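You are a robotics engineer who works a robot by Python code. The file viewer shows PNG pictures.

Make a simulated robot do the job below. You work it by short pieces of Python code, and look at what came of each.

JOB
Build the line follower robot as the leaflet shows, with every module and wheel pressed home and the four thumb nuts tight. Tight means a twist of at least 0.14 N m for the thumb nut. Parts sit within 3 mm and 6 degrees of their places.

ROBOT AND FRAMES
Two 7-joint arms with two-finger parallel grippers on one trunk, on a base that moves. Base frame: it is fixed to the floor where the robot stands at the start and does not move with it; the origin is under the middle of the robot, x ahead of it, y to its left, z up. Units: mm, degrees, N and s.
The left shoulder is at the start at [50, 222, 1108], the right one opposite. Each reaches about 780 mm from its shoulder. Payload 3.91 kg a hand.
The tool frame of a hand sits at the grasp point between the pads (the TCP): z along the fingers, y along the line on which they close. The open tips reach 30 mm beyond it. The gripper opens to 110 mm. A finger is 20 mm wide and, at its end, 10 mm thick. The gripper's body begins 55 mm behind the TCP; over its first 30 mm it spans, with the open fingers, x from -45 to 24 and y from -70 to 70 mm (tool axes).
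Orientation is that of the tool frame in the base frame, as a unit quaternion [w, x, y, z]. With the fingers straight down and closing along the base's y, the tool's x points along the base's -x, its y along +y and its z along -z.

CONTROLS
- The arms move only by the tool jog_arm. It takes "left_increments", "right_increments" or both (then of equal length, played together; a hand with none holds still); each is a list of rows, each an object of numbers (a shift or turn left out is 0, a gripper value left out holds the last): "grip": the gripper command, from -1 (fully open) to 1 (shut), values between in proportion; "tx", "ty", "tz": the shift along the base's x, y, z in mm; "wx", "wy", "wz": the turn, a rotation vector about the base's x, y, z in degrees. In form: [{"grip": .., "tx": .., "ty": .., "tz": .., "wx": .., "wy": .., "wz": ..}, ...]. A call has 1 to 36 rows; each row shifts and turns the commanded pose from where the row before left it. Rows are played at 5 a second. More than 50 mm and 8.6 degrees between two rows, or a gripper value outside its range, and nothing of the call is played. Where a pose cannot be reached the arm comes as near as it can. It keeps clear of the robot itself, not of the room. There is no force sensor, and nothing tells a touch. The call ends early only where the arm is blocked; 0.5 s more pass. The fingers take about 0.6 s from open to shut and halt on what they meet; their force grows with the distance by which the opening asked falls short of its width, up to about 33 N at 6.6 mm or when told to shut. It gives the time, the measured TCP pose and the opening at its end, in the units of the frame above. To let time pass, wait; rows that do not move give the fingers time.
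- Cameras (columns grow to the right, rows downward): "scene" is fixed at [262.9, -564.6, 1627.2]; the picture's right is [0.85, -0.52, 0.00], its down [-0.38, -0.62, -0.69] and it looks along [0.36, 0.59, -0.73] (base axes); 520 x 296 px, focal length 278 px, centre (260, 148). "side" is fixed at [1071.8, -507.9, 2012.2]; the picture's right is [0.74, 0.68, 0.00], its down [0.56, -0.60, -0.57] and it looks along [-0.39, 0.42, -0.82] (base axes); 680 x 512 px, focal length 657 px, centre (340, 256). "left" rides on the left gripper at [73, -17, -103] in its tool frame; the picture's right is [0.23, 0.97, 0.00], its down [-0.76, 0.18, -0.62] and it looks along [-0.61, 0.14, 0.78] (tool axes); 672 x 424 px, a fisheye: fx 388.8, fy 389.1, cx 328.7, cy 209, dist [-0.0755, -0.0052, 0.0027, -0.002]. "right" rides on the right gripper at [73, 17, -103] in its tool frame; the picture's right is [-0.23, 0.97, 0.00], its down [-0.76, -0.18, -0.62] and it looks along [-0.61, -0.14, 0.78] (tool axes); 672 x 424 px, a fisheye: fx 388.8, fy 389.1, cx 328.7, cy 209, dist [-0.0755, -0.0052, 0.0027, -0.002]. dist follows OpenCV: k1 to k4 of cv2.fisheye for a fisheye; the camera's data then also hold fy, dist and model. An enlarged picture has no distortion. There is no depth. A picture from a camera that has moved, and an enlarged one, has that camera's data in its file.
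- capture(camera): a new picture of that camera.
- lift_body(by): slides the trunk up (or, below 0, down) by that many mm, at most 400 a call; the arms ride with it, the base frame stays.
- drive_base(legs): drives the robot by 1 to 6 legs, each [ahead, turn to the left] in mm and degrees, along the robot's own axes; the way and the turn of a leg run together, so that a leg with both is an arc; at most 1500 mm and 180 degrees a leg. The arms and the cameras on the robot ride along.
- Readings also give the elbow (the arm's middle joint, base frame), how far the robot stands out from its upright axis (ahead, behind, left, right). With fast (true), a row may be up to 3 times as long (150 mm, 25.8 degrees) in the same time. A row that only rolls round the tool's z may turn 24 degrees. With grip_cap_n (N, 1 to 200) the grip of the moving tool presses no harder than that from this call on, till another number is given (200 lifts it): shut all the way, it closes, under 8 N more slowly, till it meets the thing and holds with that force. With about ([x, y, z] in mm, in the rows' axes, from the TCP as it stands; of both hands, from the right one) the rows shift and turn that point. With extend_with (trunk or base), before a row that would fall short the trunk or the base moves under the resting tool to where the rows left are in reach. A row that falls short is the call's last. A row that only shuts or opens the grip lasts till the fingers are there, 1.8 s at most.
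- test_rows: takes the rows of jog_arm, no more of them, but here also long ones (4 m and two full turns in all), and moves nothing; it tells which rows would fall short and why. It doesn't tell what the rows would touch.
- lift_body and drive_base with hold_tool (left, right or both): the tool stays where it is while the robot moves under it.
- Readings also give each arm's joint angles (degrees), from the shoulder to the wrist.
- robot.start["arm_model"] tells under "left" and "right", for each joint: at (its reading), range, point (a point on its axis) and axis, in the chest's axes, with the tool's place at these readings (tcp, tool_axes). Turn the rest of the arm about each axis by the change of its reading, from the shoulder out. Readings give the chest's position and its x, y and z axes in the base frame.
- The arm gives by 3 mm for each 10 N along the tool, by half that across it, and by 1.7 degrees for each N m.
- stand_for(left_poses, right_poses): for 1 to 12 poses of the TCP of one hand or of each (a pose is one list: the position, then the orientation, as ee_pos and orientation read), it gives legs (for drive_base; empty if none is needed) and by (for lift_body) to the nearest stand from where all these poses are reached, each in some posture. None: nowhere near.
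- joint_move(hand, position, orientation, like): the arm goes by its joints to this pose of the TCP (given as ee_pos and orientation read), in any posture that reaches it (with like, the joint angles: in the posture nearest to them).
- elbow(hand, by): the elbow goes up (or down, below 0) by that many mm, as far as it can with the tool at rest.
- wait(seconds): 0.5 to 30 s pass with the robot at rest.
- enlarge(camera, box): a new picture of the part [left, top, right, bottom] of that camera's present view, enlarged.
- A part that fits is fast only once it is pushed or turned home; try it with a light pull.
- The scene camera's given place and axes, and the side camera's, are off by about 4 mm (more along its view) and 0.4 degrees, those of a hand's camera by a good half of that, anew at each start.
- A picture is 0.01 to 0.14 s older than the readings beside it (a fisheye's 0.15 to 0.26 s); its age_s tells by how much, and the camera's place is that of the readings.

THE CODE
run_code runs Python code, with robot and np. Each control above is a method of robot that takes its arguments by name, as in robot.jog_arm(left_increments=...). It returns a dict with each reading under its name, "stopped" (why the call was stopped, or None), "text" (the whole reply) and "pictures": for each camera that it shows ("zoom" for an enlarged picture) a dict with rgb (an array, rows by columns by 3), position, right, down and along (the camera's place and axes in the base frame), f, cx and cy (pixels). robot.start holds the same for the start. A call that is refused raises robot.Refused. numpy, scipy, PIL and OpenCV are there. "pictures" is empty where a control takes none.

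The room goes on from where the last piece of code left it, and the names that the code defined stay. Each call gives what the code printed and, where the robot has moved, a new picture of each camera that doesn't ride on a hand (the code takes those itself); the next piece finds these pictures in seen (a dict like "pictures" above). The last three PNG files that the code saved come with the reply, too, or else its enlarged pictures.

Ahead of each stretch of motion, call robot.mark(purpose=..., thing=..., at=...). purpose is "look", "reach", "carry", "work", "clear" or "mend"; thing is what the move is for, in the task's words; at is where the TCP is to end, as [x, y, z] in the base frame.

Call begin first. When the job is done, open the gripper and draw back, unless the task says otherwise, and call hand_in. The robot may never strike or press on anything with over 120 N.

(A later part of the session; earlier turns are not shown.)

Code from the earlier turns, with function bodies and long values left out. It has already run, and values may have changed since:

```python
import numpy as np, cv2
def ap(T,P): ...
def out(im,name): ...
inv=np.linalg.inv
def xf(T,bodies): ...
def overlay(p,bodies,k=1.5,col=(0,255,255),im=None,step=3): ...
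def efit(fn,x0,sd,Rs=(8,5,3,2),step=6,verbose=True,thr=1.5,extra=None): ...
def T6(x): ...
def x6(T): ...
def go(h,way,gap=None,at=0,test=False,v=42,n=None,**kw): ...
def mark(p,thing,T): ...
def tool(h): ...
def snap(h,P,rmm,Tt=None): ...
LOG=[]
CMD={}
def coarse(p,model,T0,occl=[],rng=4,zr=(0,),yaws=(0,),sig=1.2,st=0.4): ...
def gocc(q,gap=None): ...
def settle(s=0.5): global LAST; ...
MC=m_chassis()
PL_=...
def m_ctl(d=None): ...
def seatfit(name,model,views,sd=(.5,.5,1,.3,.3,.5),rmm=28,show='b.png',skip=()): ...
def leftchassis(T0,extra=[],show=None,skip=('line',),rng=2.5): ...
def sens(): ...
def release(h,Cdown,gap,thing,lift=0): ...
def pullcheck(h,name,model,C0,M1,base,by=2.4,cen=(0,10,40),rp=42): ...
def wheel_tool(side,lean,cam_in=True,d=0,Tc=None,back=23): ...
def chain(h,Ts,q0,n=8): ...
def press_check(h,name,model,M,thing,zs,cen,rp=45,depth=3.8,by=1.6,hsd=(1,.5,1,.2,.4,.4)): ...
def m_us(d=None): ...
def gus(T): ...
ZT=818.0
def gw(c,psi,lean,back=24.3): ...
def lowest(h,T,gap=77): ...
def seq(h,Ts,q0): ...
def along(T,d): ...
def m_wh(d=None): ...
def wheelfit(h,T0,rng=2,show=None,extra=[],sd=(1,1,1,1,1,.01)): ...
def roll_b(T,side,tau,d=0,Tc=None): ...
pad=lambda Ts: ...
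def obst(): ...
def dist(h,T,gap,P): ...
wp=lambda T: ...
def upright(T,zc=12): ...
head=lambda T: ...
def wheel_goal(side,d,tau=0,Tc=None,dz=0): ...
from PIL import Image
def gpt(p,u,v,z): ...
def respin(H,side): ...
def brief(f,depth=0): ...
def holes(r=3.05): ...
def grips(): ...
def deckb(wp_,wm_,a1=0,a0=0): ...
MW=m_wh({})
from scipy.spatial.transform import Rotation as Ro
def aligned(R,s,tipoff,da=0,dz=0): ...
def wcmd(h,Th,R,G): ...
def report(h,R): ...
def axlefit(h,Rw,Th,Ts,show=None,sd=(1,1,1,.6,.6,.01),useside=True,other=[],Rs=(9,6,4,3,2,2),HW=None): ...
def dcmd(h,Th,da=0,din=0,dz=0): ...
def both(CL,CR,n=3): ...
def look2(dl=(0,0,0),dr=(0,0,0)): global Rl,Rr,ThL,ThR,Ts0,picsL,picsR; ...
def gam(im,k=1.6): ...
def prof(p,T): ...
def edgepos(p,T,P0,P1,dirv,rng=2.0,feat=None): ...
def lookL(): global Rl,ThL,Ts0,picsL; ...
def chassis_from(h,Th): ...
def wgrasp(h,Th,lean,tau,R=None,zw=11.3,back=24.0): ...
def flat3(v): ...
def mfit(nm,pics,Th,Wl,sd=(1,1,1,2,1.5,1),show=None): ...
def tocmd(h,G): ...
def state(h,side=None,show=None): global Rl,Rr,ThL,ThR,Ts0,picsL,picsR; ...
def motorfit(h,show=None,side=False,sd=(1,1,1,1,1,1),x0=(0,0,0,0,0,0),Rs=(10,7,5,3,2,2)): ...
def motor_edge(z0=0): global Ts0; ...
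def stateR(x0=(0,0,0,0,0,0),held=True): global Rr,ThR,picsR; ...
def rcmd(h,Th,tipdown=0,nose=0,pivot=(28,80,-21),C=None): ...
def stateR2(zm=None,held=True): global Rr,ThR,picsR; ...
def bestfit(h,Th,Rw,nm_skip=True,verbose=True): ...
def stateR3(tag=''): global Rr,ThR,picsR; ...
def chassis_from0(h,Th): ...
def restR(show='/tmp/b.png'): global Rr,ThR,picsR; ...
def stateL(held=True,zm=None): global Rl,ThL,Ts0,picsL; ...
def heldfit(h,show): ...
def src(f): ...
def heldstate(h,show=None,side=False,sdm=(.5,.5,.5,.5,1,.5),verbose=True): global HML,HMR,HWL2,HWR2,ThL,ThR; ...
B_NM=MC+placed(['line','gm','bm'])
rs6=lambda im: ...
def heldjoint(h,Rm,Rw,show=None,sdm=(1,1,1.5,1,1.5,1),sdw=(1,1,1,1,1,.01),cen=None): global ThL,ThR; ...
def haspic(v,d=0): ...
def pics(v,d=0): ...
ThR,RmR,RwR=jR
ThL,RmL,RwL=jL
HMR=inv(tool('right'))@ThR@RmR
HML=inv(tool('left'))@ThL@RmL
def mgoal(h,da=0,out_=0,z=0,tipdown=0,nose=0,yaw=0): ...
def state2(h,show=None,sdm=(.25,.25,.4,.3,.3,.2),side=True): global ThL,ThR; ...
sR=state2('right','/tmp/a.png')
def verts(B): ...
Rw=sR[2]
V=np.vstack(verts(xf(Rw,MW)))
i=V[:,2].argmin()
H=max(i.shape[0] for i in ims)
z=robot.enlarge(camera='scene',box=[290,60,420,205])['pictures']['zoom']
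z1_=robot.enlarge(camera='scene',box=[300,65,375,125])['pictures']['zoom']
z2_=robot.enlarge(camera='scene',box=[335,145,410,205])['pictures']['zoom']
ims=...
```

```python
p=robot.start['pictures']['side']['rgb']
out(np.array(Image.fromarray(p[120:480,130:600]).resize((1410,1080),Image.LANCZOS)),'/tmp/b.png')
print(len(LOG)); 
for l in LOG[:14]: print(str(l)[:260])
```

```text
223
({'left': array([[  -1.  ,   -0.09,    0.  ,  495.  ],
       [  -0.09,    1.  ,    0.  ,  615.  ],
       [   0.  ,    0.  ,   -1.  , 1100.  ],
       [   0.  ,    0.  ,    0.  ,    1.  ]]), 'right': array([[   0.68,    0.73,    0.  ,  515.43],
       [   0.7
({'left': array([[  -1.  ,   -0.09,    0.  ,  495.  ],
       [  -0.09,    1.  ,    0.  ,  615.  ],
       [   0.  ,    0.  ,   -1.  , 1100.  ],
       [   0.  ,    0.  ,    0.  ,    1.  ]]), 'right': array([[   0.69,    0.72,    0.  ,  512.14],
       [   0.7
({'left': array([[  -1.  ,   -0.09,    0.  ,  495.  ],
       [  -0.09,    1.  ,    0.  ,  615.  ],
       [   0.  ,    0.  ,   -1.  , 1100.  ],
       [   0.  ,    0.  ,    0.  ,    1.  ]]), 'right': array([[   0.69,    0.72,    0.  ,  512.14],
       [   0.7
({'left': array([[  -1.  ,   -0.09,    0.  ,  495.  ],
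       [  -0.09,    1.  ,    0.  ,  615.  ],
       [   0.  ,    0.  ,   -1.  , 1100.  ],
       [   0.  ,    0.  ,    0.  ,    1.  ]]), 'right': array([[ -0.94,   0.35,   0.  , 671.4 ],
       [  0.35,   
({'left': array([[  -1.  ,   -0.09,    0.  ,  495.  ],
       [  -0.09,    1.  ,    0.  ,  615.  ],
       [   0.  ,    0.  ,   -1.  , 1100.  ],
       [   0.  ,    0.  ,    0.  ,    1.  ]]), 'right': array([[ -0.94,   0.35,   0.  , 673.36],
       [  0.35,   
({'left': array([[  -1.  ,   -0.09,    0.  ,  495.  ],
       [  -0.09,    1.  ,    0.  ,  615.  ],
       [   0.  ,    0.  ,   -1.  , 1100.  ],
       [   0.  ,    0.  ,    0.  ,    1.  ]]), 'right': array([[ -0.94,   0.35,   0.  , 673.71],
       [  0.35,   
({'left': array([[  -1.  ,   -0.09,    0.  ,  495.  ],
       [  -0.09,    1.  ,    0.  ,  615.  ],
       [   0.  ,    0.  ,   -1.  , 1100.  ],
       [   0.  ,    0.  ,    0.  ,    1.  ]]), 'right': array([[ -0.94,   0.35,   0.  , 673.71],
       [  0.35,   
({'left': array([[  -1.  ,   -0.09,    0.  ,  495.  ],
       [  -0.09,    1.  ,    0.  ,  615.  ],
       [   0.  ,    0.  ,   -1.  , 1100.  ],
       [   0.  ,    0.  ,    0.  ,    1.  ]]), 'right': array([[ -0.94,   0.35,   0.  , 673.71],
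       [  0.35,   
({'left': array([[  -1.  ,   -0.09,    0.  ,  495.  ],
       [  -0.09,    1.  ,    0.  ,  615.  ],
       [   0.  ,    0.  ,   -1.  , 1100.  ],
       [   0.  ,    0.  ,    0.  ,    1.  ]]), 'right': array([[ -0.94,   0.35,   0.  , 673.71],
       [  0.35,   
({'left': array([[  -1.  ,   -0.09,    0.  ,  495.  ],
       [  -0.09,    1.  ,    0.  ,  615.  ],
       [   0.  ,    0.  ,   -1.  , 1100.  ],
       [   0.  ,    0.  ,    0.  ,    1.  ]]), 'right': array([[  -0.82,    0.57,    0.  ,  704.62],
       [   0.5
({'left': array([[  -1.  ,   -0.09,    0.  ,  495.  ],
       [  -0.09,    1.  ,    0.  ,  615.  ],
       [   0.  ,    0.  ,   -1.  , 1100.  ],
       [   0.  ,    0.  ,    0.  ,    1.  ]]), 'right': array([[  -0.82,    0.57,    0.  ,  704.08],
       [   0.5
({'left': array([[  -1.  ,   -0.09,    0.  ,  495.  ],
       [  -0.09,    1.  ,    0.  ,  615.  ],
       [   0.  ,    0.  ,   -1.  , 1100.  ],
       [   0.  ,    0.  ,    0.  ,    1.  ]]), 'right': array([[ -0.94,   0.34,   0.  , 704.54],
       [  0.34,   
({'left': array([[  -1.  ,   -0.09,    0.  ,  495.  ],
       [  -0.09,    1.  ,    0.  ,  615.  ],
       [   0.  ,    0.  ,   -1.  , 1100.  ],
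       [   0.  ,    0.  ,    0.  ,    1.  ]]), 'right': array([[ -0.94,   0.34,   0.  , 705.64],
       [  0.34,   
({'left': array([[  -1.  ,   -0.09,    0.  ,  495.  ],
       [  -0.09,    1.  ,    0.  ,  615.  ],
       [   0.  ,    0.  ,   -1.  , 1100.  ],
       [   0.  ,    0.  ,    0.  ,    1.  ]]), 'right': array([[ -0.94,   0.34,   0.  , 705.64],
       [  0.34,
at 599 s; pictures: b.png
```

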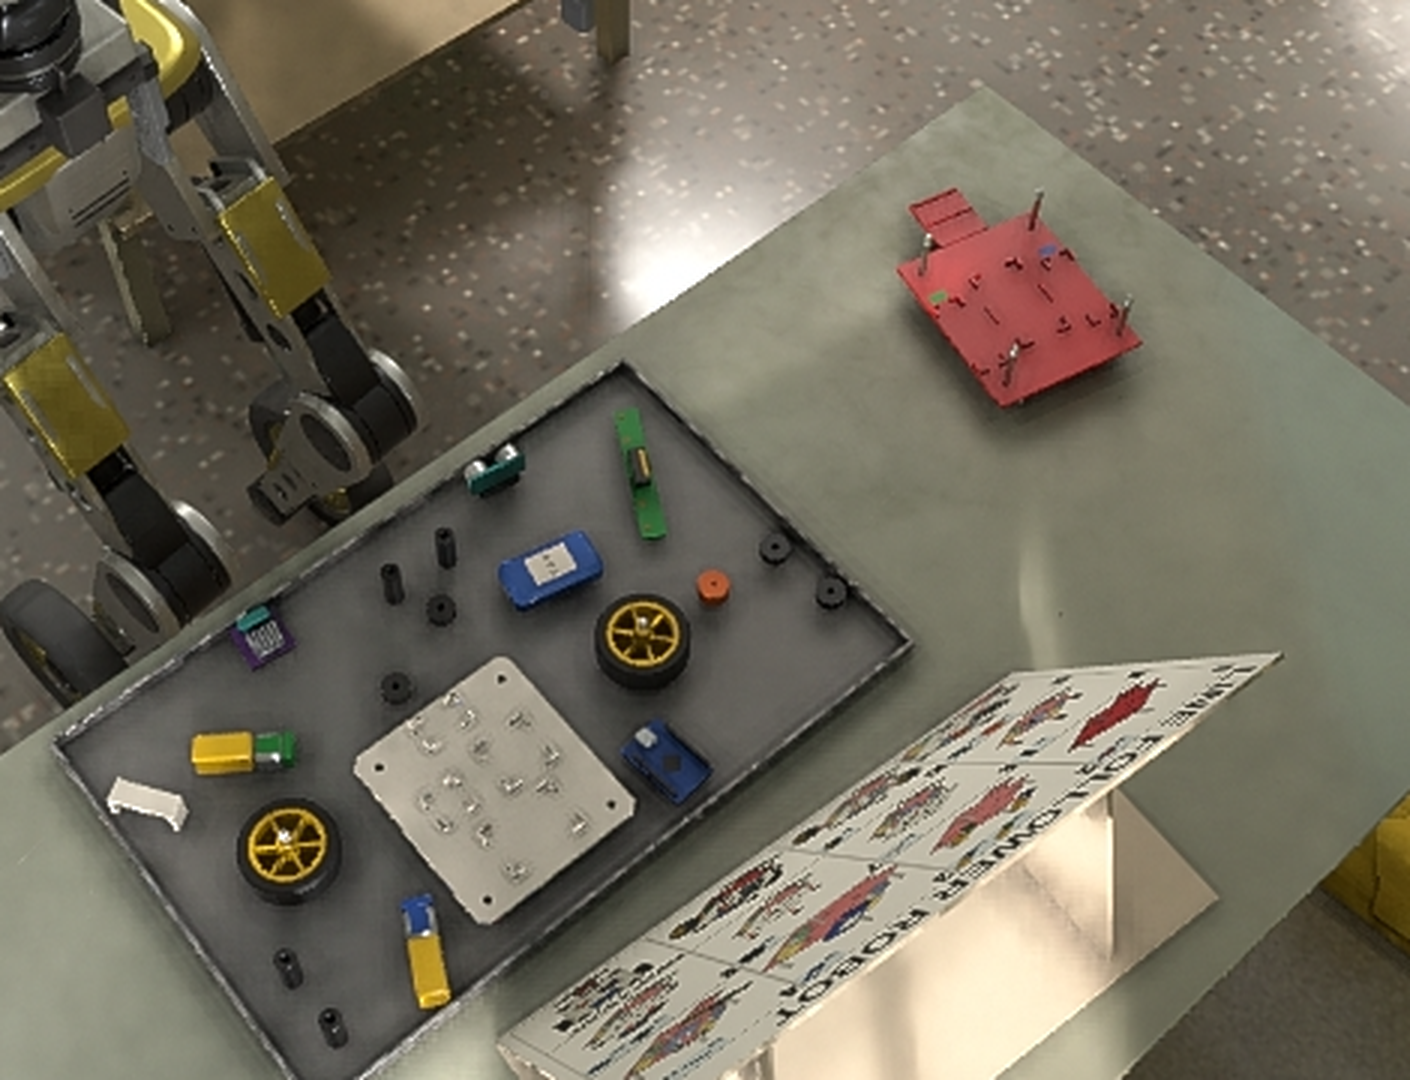

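View /tmp/b.png

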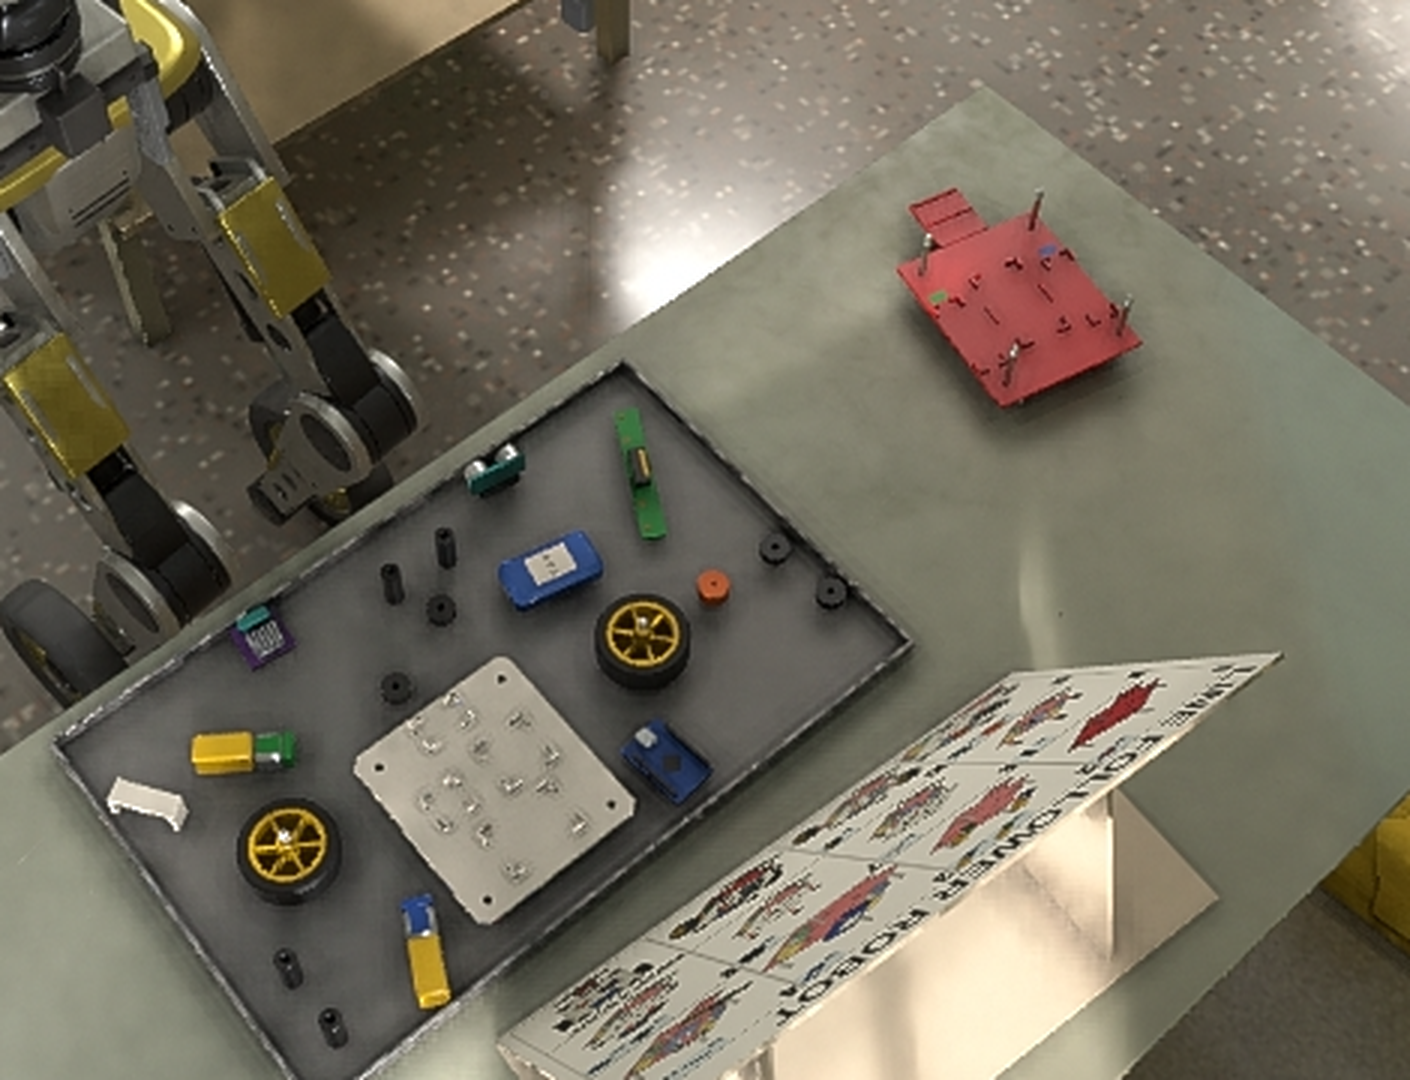

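```python
l=LOG[3]; print([type(x) for x in l], l[1].keys() if isinstance(l[1],dict) else l[1])
def showlog(i,h='right'):
    C,r=LOG[i][0][h],LOG[i][1]
    try:
        p=np.array(r[h+'_ee_pos']); q=r[h+'_orientation']; R=Ro.from_quat([q[1],q[2],q[3],q[0]]).as_matrix()
        print(i,'t %.1f'%r['time_s'],'cmd',np.round(C[:3,3],1),'off',np.round(p-C[:3,3],1),np.round(np.degrees(Ro.from_matrix(R@C[:3,:3].T).as_rotvec()),1),'gap',r[h+'_finger_gap'],'lean %.1f'%np.degrees(np.arccos(-C[2,2])),r.get('stopped'))
    except Exception as e: print(i,e)
for i in range(0,26): showlog(i)
```

```text
[<class 'dict'>, <class 'dict'>] dict_keys(['stopped', 'text', 'time_s', 'left_ee_pos', 'left_orientation', 'left_finger_gap', 'left_joint angles', 'left_elbow', 'right_ee_pos', 'right_orientation', 'right_finger_gap', 'right_joint angles', 'right_elbow', "right joints allow a turn about the tool's z of", 'trunk travel left (down, up)', 'robot x, y, heading', 'stands out', 'chest position', 'chest axes'])
0 t 14.1 cmd [ 515.4 -275.8  905.3] off [-0.7  0.6  0.6] [ 0.2 -0.1  0.1] gap 38.0 lean 0.0 None
1 t 15.3 cmd [ 512.1 -277.6  859.1] off [-1.   0.3  1.1] [0.  0.  0.1] gap 38.0 lean 0.0 None
2 t 16.4 cmd [ 512.1 -277.6  859.1] off [-0.9  0.4  1.3] [0.  0.  0.1] gap 18.3 lean 0.0 None
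3 t 21.3 cmd [671.4 313.1 897.6] off [-0.8  1.   1.1] [-0.1  0.2  0.2] gap 18.3 lean 0.0 None
4 t 22.6 cmd [673.4 311.1 884.2] off [-0.5  0.6  2.2] [-0.1  0.4 -0.2] gap 18.3 lean 0.0 None
5 t 24.5 cmd [673.7 311.2 872.2] off [1.  0.4 5.2] [ 0.2 -0.  -0.2] gap 18.3 lean 0.0 None
6 t 25.4 cmd [673.7 311.2 869.2] off [0.9 0.2 8.1] [ 0.4 -0.2 -0.1] gap 18.3 lean 0.0 None
7 t 27.0 cmd [673.7 311.2 878.2] off [-0.5  0.5  0.6] [ 0.   0.1 -0.1] gap 18.3 lean 0.0 None
8 t 28.1 cmd [673.7 311.2 875.9] off [0.3 0.1 2.5] [ 0.1 -0.  -0.1] gap 32.5 lean 0.0 None
9 t 32.7 cmd [ 704.6 -286.4  907.1] off [-0.3 -1.9  0.3] [0.1 0.1 0.1] gap 32.5 lean 0.0 None
10 t 34.8 cmd [ 704.1 -286.4  860.6] off [-0.5 -1.4  1.3] [0.  0.  0.1] gap 17.8 lean 0.0 None
11 t 40.2 cmd [704.5 407.1 891.5] off [-0.4 -0.5 -0.5] [0.4 0.1 0.1] gap 17.8 lean 0.0 None
12 t 42.3 cmd [705.6 407.1 871.4] off [-0.9  0.6  6.8] [ 0.2 -0.   0. ] gap 17.8 lean 0.0 None
13 t 43.7 cmd [705.6 407.1 881.4] off [-1.3 -0.1 -0.1] [ 0.3 -0.1 -0.2] gap 17.8 lean 0.0 None
14 t 44.9 cmd [705.6 407.1 878.2] off [ 0.1 -0.7  2.2] [ 0.   0.  -0.1] gap 31.9 lean 0.0 None
15 t 48.5 cmd [572.6 -37.7 901.2] off [-1.2 -0.2  2.1] [ 0.3 -0.2  0. ] gap 53.6 lean 0.0 None
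16 t 51.1 cmd [571.2 -39.  856.2] off [0.1 0.9 2.3] [ 0.2 -0.1  0.1] gap 36.3 lean 0.0 None
17 t 55.0 cmd [676.3 363.9 890.3] off [-1.9  0.6 -0.6] [-0.  -0.2 -0.1] gap 36.3 lean 0.0 None
18 t 57.1 cmd [678.1 364.3 868. ] off [-1.6 -1.   6. ] [ 0.1 -0.2 -0.2] gap 36.3 lean 0.0 None
19 t 58.4 cmd [678.1 364.3 878.5] off [-0.2 -0.1  1.8] [-0.  -0.1 -0.2] gap 36.3 lean 0.0 None
20 t 61.0 cmd [677.8 363.9 862.6] off [-0.1 -1.1 12.7] [ 0.   0.1 -0.1] gap 36.3 lean 0.0 None
21 t 62.4 cmd [677.8 363.9 876.6] off [1.  0.2 1. ] [ 0.   0.2 -0.1] gap 36.3 lean 0.0 None
22 t 63.7 cmd [677.8 363.9 872.6] off [-1.  -0.3  2.3] [ 0.   0.1 -0.1] gap 36.3 lean 0.0 None
23 t 64.3 cmd [677.8 363.9 872.6] off [-0.9 -0.2  2.4] [ 0.   0.1 -0.1] gap 49.4 lean 0.0 None
24 t 67.5 cmd [562.3  65.  904.5] off [-2.5  2.3  0.1] [-0.1  0.1 -0.1] gap 28.2 lean 0.0 None
25 t 69.5 cmd [562.9  62.7 864.8] off [-0.7  0.1  1.9] [ 0.  0. -0.] gap 10.7 lean 0.0 None
at 599 s; pictures: none, as the robot has not moved
```

```python
CR=dcmd('right',ThR,da=-0.05,din=-0.1,dz=-1.7); CR=rcmd('right',ThR,tipdown=0.5,nose=0.0,pivot=(8,50,0),C=CR)
go('right',[CR],n=2); settle()
sR=state2('right','/tmp/a.png'); zz_=motor_edge()
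```

```text
t=600.0 right cmd [675.74 282.59 869.48] psi -112.4 off [-1.   0.   1.5] [ 0.6 -0.5  0.4] gap 63.5 J [  80   47  -93  107 -103   52    8]
Traceback (most recent call last):
  File "code307", line 3, in <module>
    sR=state2('right','/tmp/a.png'); zz_=motor_edge()
  File "code298", line 11, in state2
    Th=coarse(P[3],B_NM,Th,oc+xf(M,Mm)+xf(W,MW),3,(-1,0,1))
  File "code302", line 1, in verts
    def verts(B): return [b for b in B if isinstance(b,np.ndarray)]
                                     ^
TypeError: 'Decal' object is not iterable
at 600 s; pictures: scene, side, 1993_zoom.png, 1994_zoom.png, 1995_zoom.png
```

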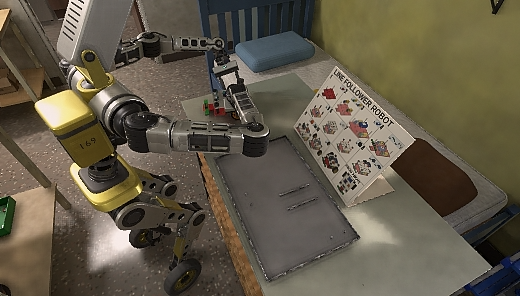

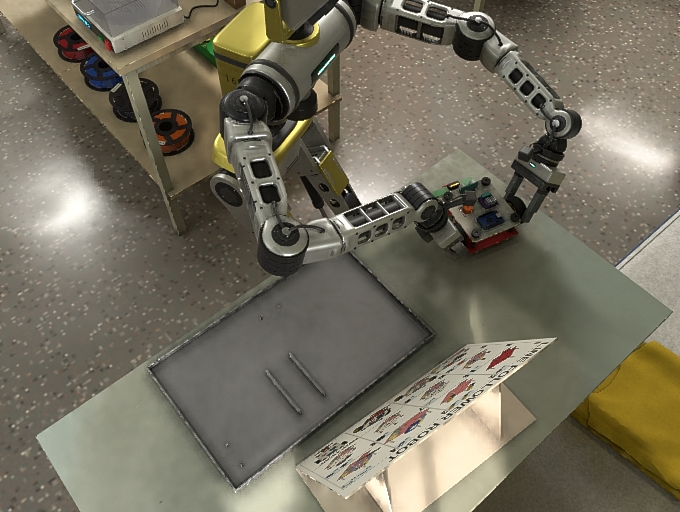

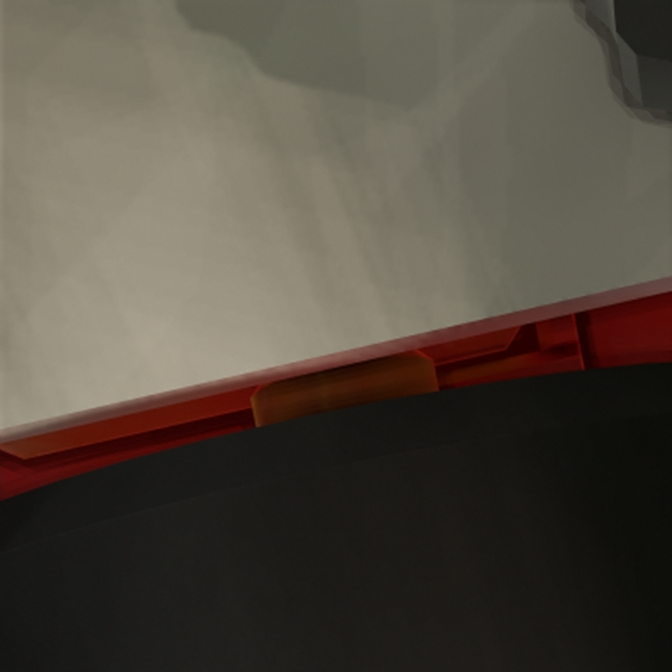

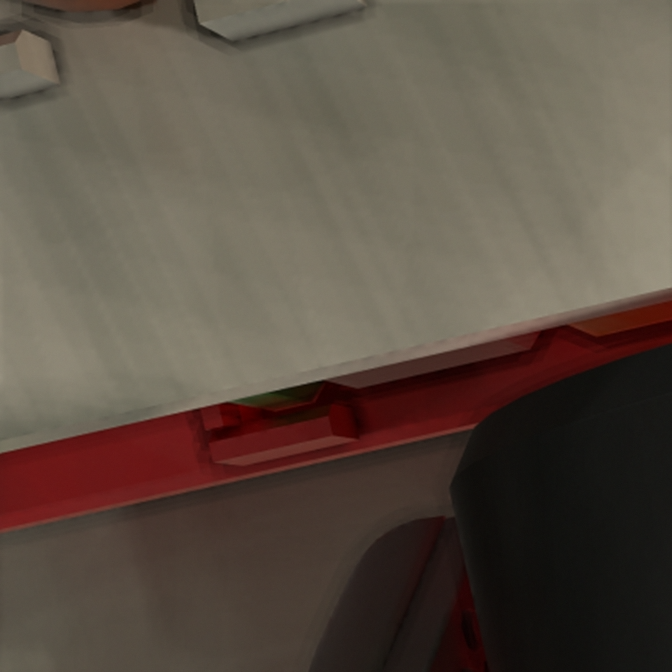

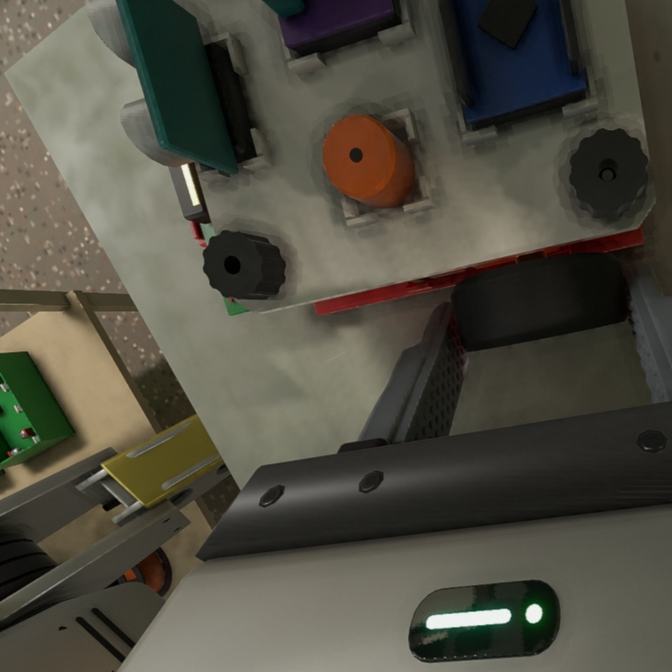

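```python
d=[b for b in PL_['gm'][1] if not isinstance(b,np.ndarray)][0]; print(vars(d).keys())
users=[k for k,v in globals().items() if hasattr(v,'__code__') and ('verts' in v.__code__.co_names or any(hasattr(c,'co_names') and 'verts' in c.co_names for c in v.__code__.co_consts))]
print(users)
import dis
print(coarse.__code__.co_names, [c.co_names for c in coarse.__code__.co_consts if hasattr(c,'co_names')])
print({k:(v.shape if hasattr(v,'shape') else v) for k,v in vars(d).items()})
```

```text
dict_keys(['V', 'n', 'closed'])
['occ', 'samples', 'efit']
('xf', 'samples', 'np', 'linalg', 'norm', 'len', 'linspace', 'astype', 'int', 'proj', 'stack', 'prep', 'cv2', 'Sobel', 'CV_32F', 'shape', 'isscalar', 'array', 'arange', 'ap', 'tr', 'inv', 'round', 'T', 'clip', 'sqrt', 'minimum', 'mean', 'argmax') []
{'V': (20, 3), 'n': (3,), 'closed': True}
at 600 s; pictures: none, as the robot has not moved
```

```python
def verts(b): return b if isinstance(b,np.ndarray) else b.V
sR=state2('right','/tmp/a.png'); zz_=motor_edge()
```

```text
right fitted: da -0.00 out -0.47 z -0.35 | tipdown 0.60 nose -0.02 yaw 0.10
right rigid : da 0.01 out -0.62 z -0.39 | tipdown 0.55 nose 0.12 yaw 0.06
   wheel on motor [-0.02  0.02  0.13 -0.12  0.04] TCP [ 28.28 -94.48  31.64] cmd [675.74 282.59 869.48] chassis [684.52 380.97 840.02   0.22  -0.22 -21.77]
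  fit [(2608, 2825, 0.38)] sd [0.13 0.13 0.19 0.08 0.05 0.05]
side [686.4  382.03 840.43   0.11  -0.44 -21.89]
{'motor bottom': -0.21, 'plate rear low': 1.04, 'plate rear low2': 0.96, 'deck rear low': 0.42}
at 600 s; pictures: a.png
```

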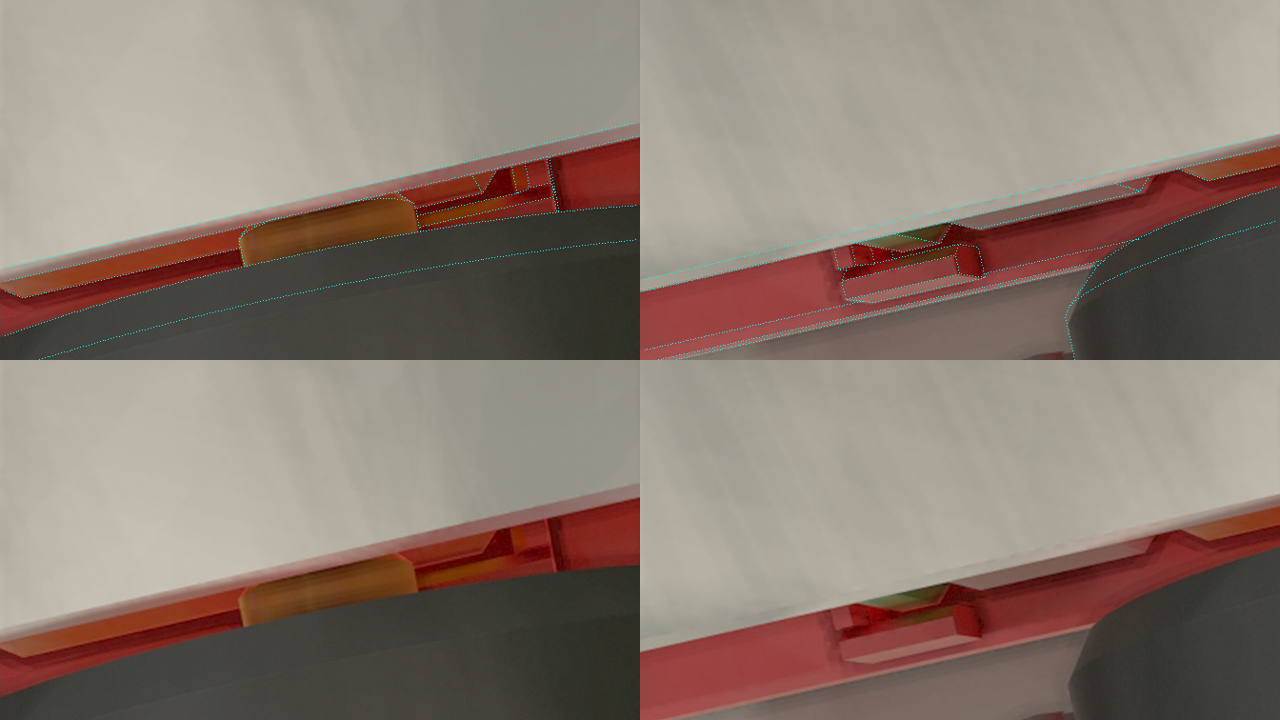

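```python
mark('work','light pull on the right motor',CMD['right'])
go('right',[CMD['right'].copy()],n=2,grip_cap_n=3); settle()
def state3(h,Rm0,Rw0,show=None):
    """motor and wheel start from given chassis-frame poses (they may have slipped in the grip)"""
    global ThL,ThR
    s=1 if h=='left' else -1; nm='bm' if s>0 else 'gm'; Mm=PL_[nm][1]
    Tt=tool(h); Th=ThL if s>0 else ThR; MWr=inv(Rm0)@Rw0
    P=[snap(h,ap(Th@Rw0,(0,0,28)),55,Tt),snap(h,ap(Th@Rm0,(20,s*9,8)),20,Tt),snap(h,ap(Th@Rm0,(-20,s*9,8)),22,Tt),snap(h,ap(Th,(5,s*35,35)),78,Tt)]
    oc=gocc(P[0])
    Th=coarse(P[3],B_NM,Th,oc+xf(Th@Rm0,Mm)+xf(Th@Rw0,MW),3,(-1,0,1))
    fn=lambda x:[(p,xf(Th@T6(x[:6]),B_NM+xf(Rm0@T6(x[6:12]),Mm)+xf(Rm0@T6(x[6:12])@MWr@T6(x[12:18]),MW))+oc) for p in P]
    x=efit(fn,np.zeros(18),[2,2,2,.4,.4,.6]+[.5,.5,1.5,1,1,.5]+[.1,.1,.1,.2,.2,.01],Rs=(12,9,7,5,3,2,2),step=4,verbose=False)
    Th=Th@T6(x[:6]); Rm=Rm0@T6(x[6:12]); Hm=inv(Th)@Tt; Rw=Rm@MWr@T6(x[12:18]); N=T6([8,s*49.96,0,0,0,0])
    if s>0: ThL=Th
    else: ThR=Th
    f=lambda R:(lambda e:'da %.2f out %.2f z %.2f | tipdown %.2f nose %.2f yaw %.2f'%(e[0],s*e[1],e[2],s*e[3],-e[4],e[5]))(x6(inv(N)@R))
    print(h,'fitted:',f(Rm),'sd',np.round(efit.sd[6:12],2)); print(h,'if rigid in the grip:',f(Hm@(HML if s>0 else HMR))); print('   wheel on motor',np.round(x[12:17],2),'TCP',np.round(Hm[:3,3],2),'cmd',np.round(CMD[h][:3,3],2),'chassis',np.round(x6(Th),2))
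    if show:
        V=fn(x); rs_=lambda im:np.array(Image.fromarray(im).resize((640,640)))
        out(np.vstack([np.hstack([rs_(overlay(p,B,k=1.8)) for p,B in V[1:3]])[140:500],np.hstack([rs_(gam(p['rgb'],1.8)) for p,B in V[1:3]])[140:500]]),show)
    return Rm,Hm,Rw
sRclick=sR
tR=state3('right',sR[0],sR[2],'/tmp/a.png'); zz_=motor_edge()
```

```text
t=601.1 right cmd [675.74 282.59 869.48] psi -112.4 off [0.2 1.2 0.8] [ 0.2 -0.6  0.4] gap 64.3 J [  80   47  -93  107 -104   52    8]
right fitted: da -0.05 out -0.48 z -0.53 | tipdown -0.38 nose 0.11 yaw 0.10 sd [0.06 0.03 0.16 0.16 0.23 0.05]
right if rigid in the grip: da 0.03 out -0.40 z -1.31 | tipdown 0.83 nose 0.35 yaw 0.03
   wheel on motor [ 0.03  0.01  0.07 -0.11 -0.  ] TCP [ 28.15 -94.55  31.02] cmd [675.74 282.59 869.48] chassis [685.15 381.98 839.93   0.27  -0.19 -21.8 ]
  fit [(2569, 2803, 0.39)] sd [0.13 0.13 0.19 0.08 0.05 0.05]
side [686.4  382.06 840.43   0.1   -0.45 -21.89]
{'motor bottom': -0.2, 'plate rear low': 1.0, 'plate rear low2': 0.94, 'deck rear low': 0.44}
at 602 s; pictures: scene, side, a.png
```

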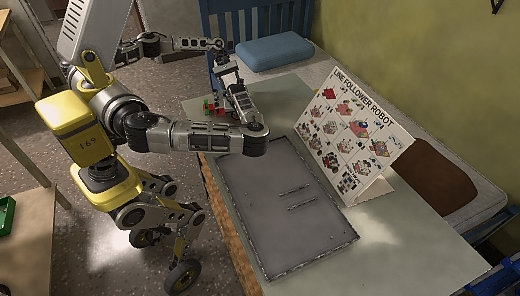

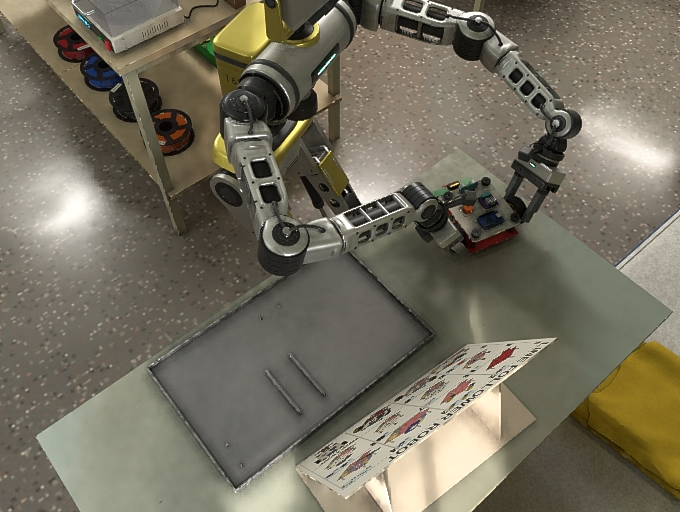

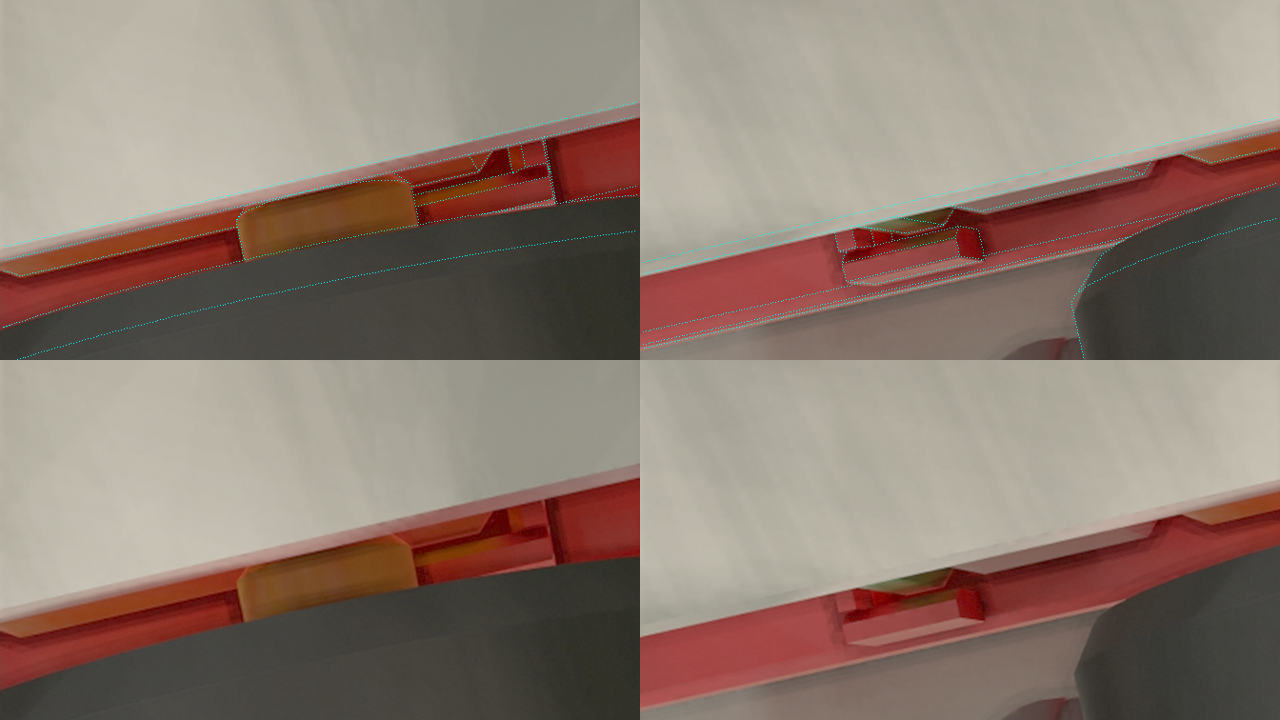

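```python
CR=dcmd('right',ThR,dz=4.8)
go('right',[CR],n=3); settle()
tR2=state3('right',tR[0],tR[2],'/tmp/a.png'); zz_=motor_edge()
```

```text
t=602.4 right cmd [675.74 282.59 874.28] psi -112.4 off [ 0.4  0.8 -1.5] [-0.4 -0.2  0.4] gap 64.4 J [  81   47  -93  107 -103   53    8]
right fitted: da 0.20 out -0.36 z 1.05 | tipdown -0.39 nose 0.88 yaw 0.12 sd [0.07 0.03 0.17 0.17 0.28 0.05]
right if rigid in the grip: da 0.14 out -0.20 z 0.30 | tipdown 1.31 nose 0.30 yaw 0.04
   wheel on motor [-0.01  0.02  0.03 -0.01 -0.02] TCP [ 28.3  -94.48  32.99] cmd [675.74 282.59 874.28] chassis [685.3  382.13 840.57   0.39  -0.16 -21.81]
  fit [(2555, 2779, 0.38)] sd [0.13 0.14 0.19 0.08 0.05 0.05]
side [686.42 382.04 840.45   0.1   -0.46 -21.89]
{'motor bottom': 1.65, 'plate rear low': 1.02, 'plate rear low2': 0.95, 'deck rear low': 0.44}
at 603 s; pictures: scene, side, a.png
```

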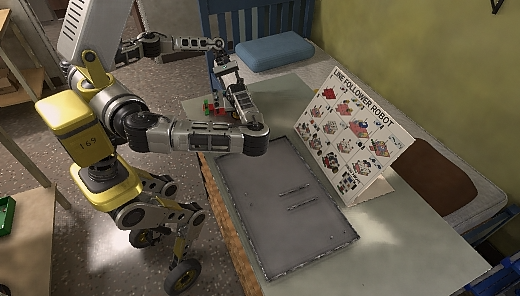

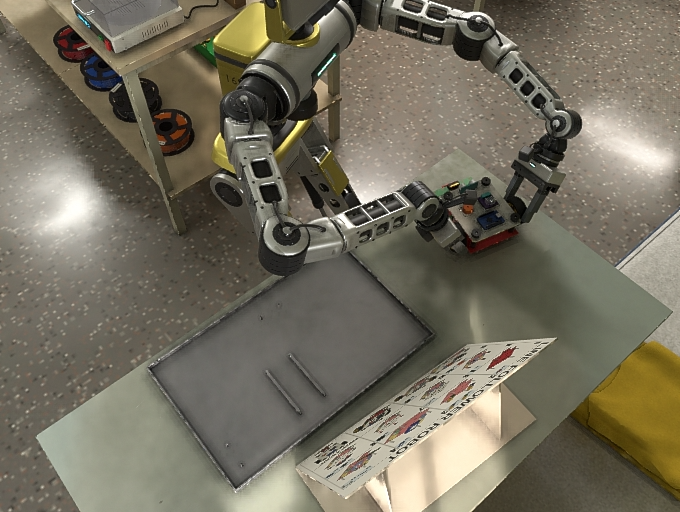

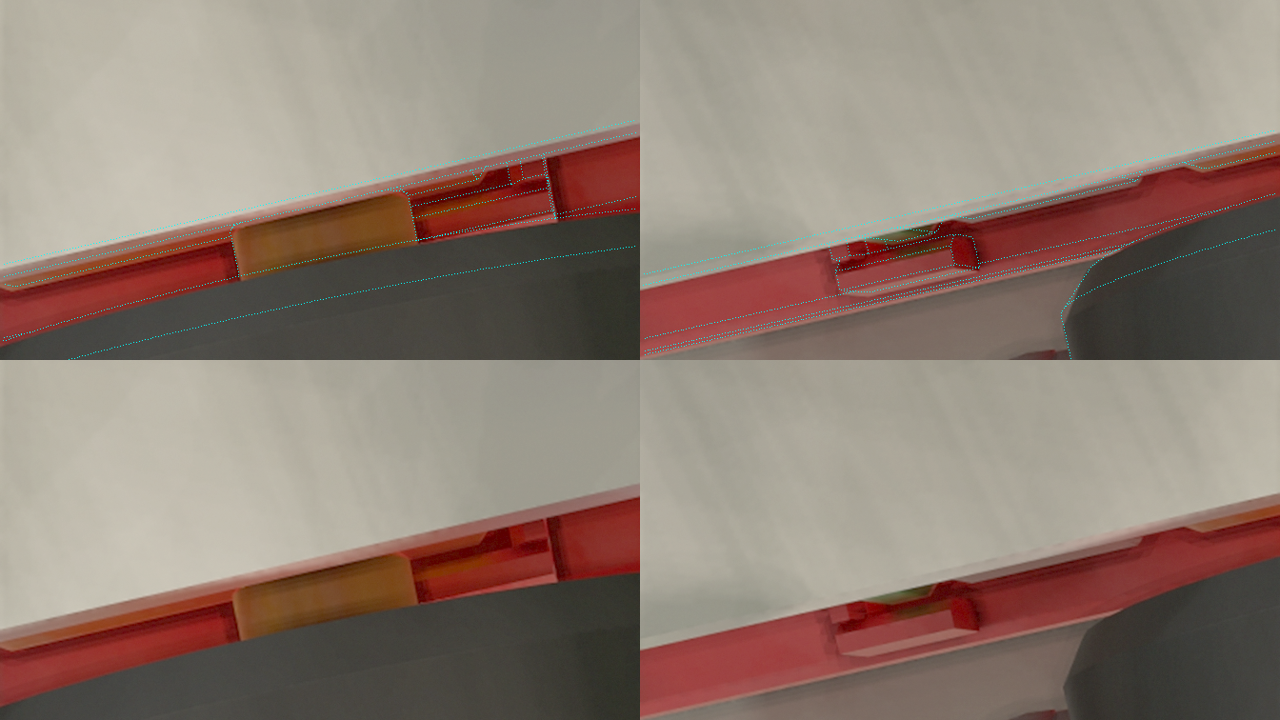

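```python
for k,v in PL_.items(): print(k,np.round(x6(v[0]),2))
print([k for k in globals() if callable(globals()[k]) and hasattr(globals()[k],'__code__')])
```

```text
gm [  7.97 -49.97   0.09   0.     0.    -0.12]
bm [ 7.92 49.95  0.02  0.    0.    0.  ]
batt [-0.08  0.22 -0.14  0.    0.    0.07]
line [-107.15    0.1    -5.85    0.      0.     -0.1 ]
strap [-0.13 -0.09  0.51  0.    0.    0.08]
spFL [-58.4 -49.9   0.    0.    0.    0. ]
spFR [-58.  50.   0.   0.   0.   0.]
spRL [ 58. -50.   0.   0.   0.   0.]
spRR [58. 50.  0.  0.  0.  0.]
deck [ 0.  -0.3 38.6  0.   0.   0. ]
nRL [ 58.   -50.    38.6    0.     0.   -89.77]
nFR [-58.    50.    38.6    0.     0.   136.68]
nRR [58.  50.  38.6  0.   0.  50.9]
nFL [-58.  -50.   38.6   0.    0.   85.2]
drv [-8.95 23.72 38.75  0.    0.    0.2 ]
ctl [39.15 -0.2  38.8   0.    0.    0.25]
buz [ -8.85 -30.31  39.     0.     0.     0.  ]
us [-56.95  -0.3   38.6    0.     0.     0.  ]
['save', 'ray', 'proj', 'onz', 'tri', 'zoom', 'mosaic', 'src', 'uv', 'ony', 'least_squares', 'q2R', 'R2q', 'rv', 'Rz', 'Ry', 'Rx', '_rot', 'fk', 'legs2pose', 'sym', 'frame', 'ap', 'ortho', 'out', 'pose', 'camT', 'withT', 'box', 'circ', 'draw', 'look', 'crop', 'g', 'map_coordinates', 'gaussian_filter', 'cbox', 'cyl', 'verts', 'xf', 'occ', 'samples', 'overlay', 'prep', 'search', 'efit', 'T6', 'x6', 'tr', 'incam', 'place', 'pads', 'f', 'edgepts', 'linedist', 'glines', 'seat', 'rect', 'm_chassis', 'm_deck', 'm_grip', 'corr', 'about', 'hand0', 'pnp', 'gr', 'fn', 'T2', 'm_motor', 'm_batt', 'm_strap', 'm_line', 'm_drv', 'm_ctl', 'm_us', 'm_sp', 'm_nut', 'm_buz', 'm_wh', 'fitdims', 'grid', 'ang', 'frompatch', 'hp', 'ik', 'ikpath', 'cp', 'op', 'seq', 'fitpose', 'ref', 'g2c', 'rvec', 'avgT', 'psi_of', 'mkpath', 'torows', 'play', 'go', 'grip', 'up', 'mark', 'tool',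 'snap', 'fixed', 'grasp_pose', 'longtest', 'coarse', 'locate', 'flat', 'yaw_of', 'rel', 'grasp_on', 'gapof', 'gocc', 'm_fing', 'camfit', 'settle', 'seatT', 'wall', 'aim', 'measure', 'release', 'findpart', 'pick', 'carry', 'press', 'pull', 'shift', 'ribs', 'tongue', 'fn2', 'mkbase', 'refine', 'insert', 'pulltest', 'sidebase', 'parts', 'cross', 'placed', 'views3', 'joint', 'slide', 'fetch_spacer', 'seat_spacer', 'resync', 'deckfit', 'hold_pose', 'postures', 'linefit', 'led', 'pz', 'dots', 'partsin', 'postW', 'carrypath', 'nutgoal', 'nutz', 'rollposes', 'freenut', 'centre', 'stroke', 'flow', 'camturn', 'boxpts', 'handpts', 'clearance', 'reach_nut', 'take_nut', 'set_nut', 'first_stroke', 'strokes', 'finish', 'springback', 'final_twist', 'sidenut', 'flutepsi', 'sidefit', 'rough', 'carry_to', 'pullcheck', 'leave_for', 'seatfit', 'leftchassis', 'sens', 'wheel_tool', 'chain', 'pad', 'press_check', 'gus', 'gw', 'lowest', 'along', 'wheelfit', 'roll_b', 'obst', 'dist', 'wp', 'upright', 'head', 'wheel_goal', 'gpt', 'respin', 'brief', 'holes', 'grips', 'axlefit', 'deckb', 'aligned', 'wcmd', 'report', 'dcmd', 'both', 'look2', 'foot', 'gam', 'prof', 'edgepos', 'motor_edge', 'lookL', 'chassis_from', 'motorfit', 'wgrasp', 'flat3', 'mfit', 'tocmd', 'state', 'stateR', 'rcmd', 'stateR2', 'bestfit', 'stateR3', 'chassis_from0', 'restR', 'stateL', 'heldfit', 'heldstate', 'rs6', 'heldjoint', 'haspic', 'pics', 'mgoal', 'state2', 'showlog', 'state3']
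at 603 s; pictures: none, as the robot has not moved
```

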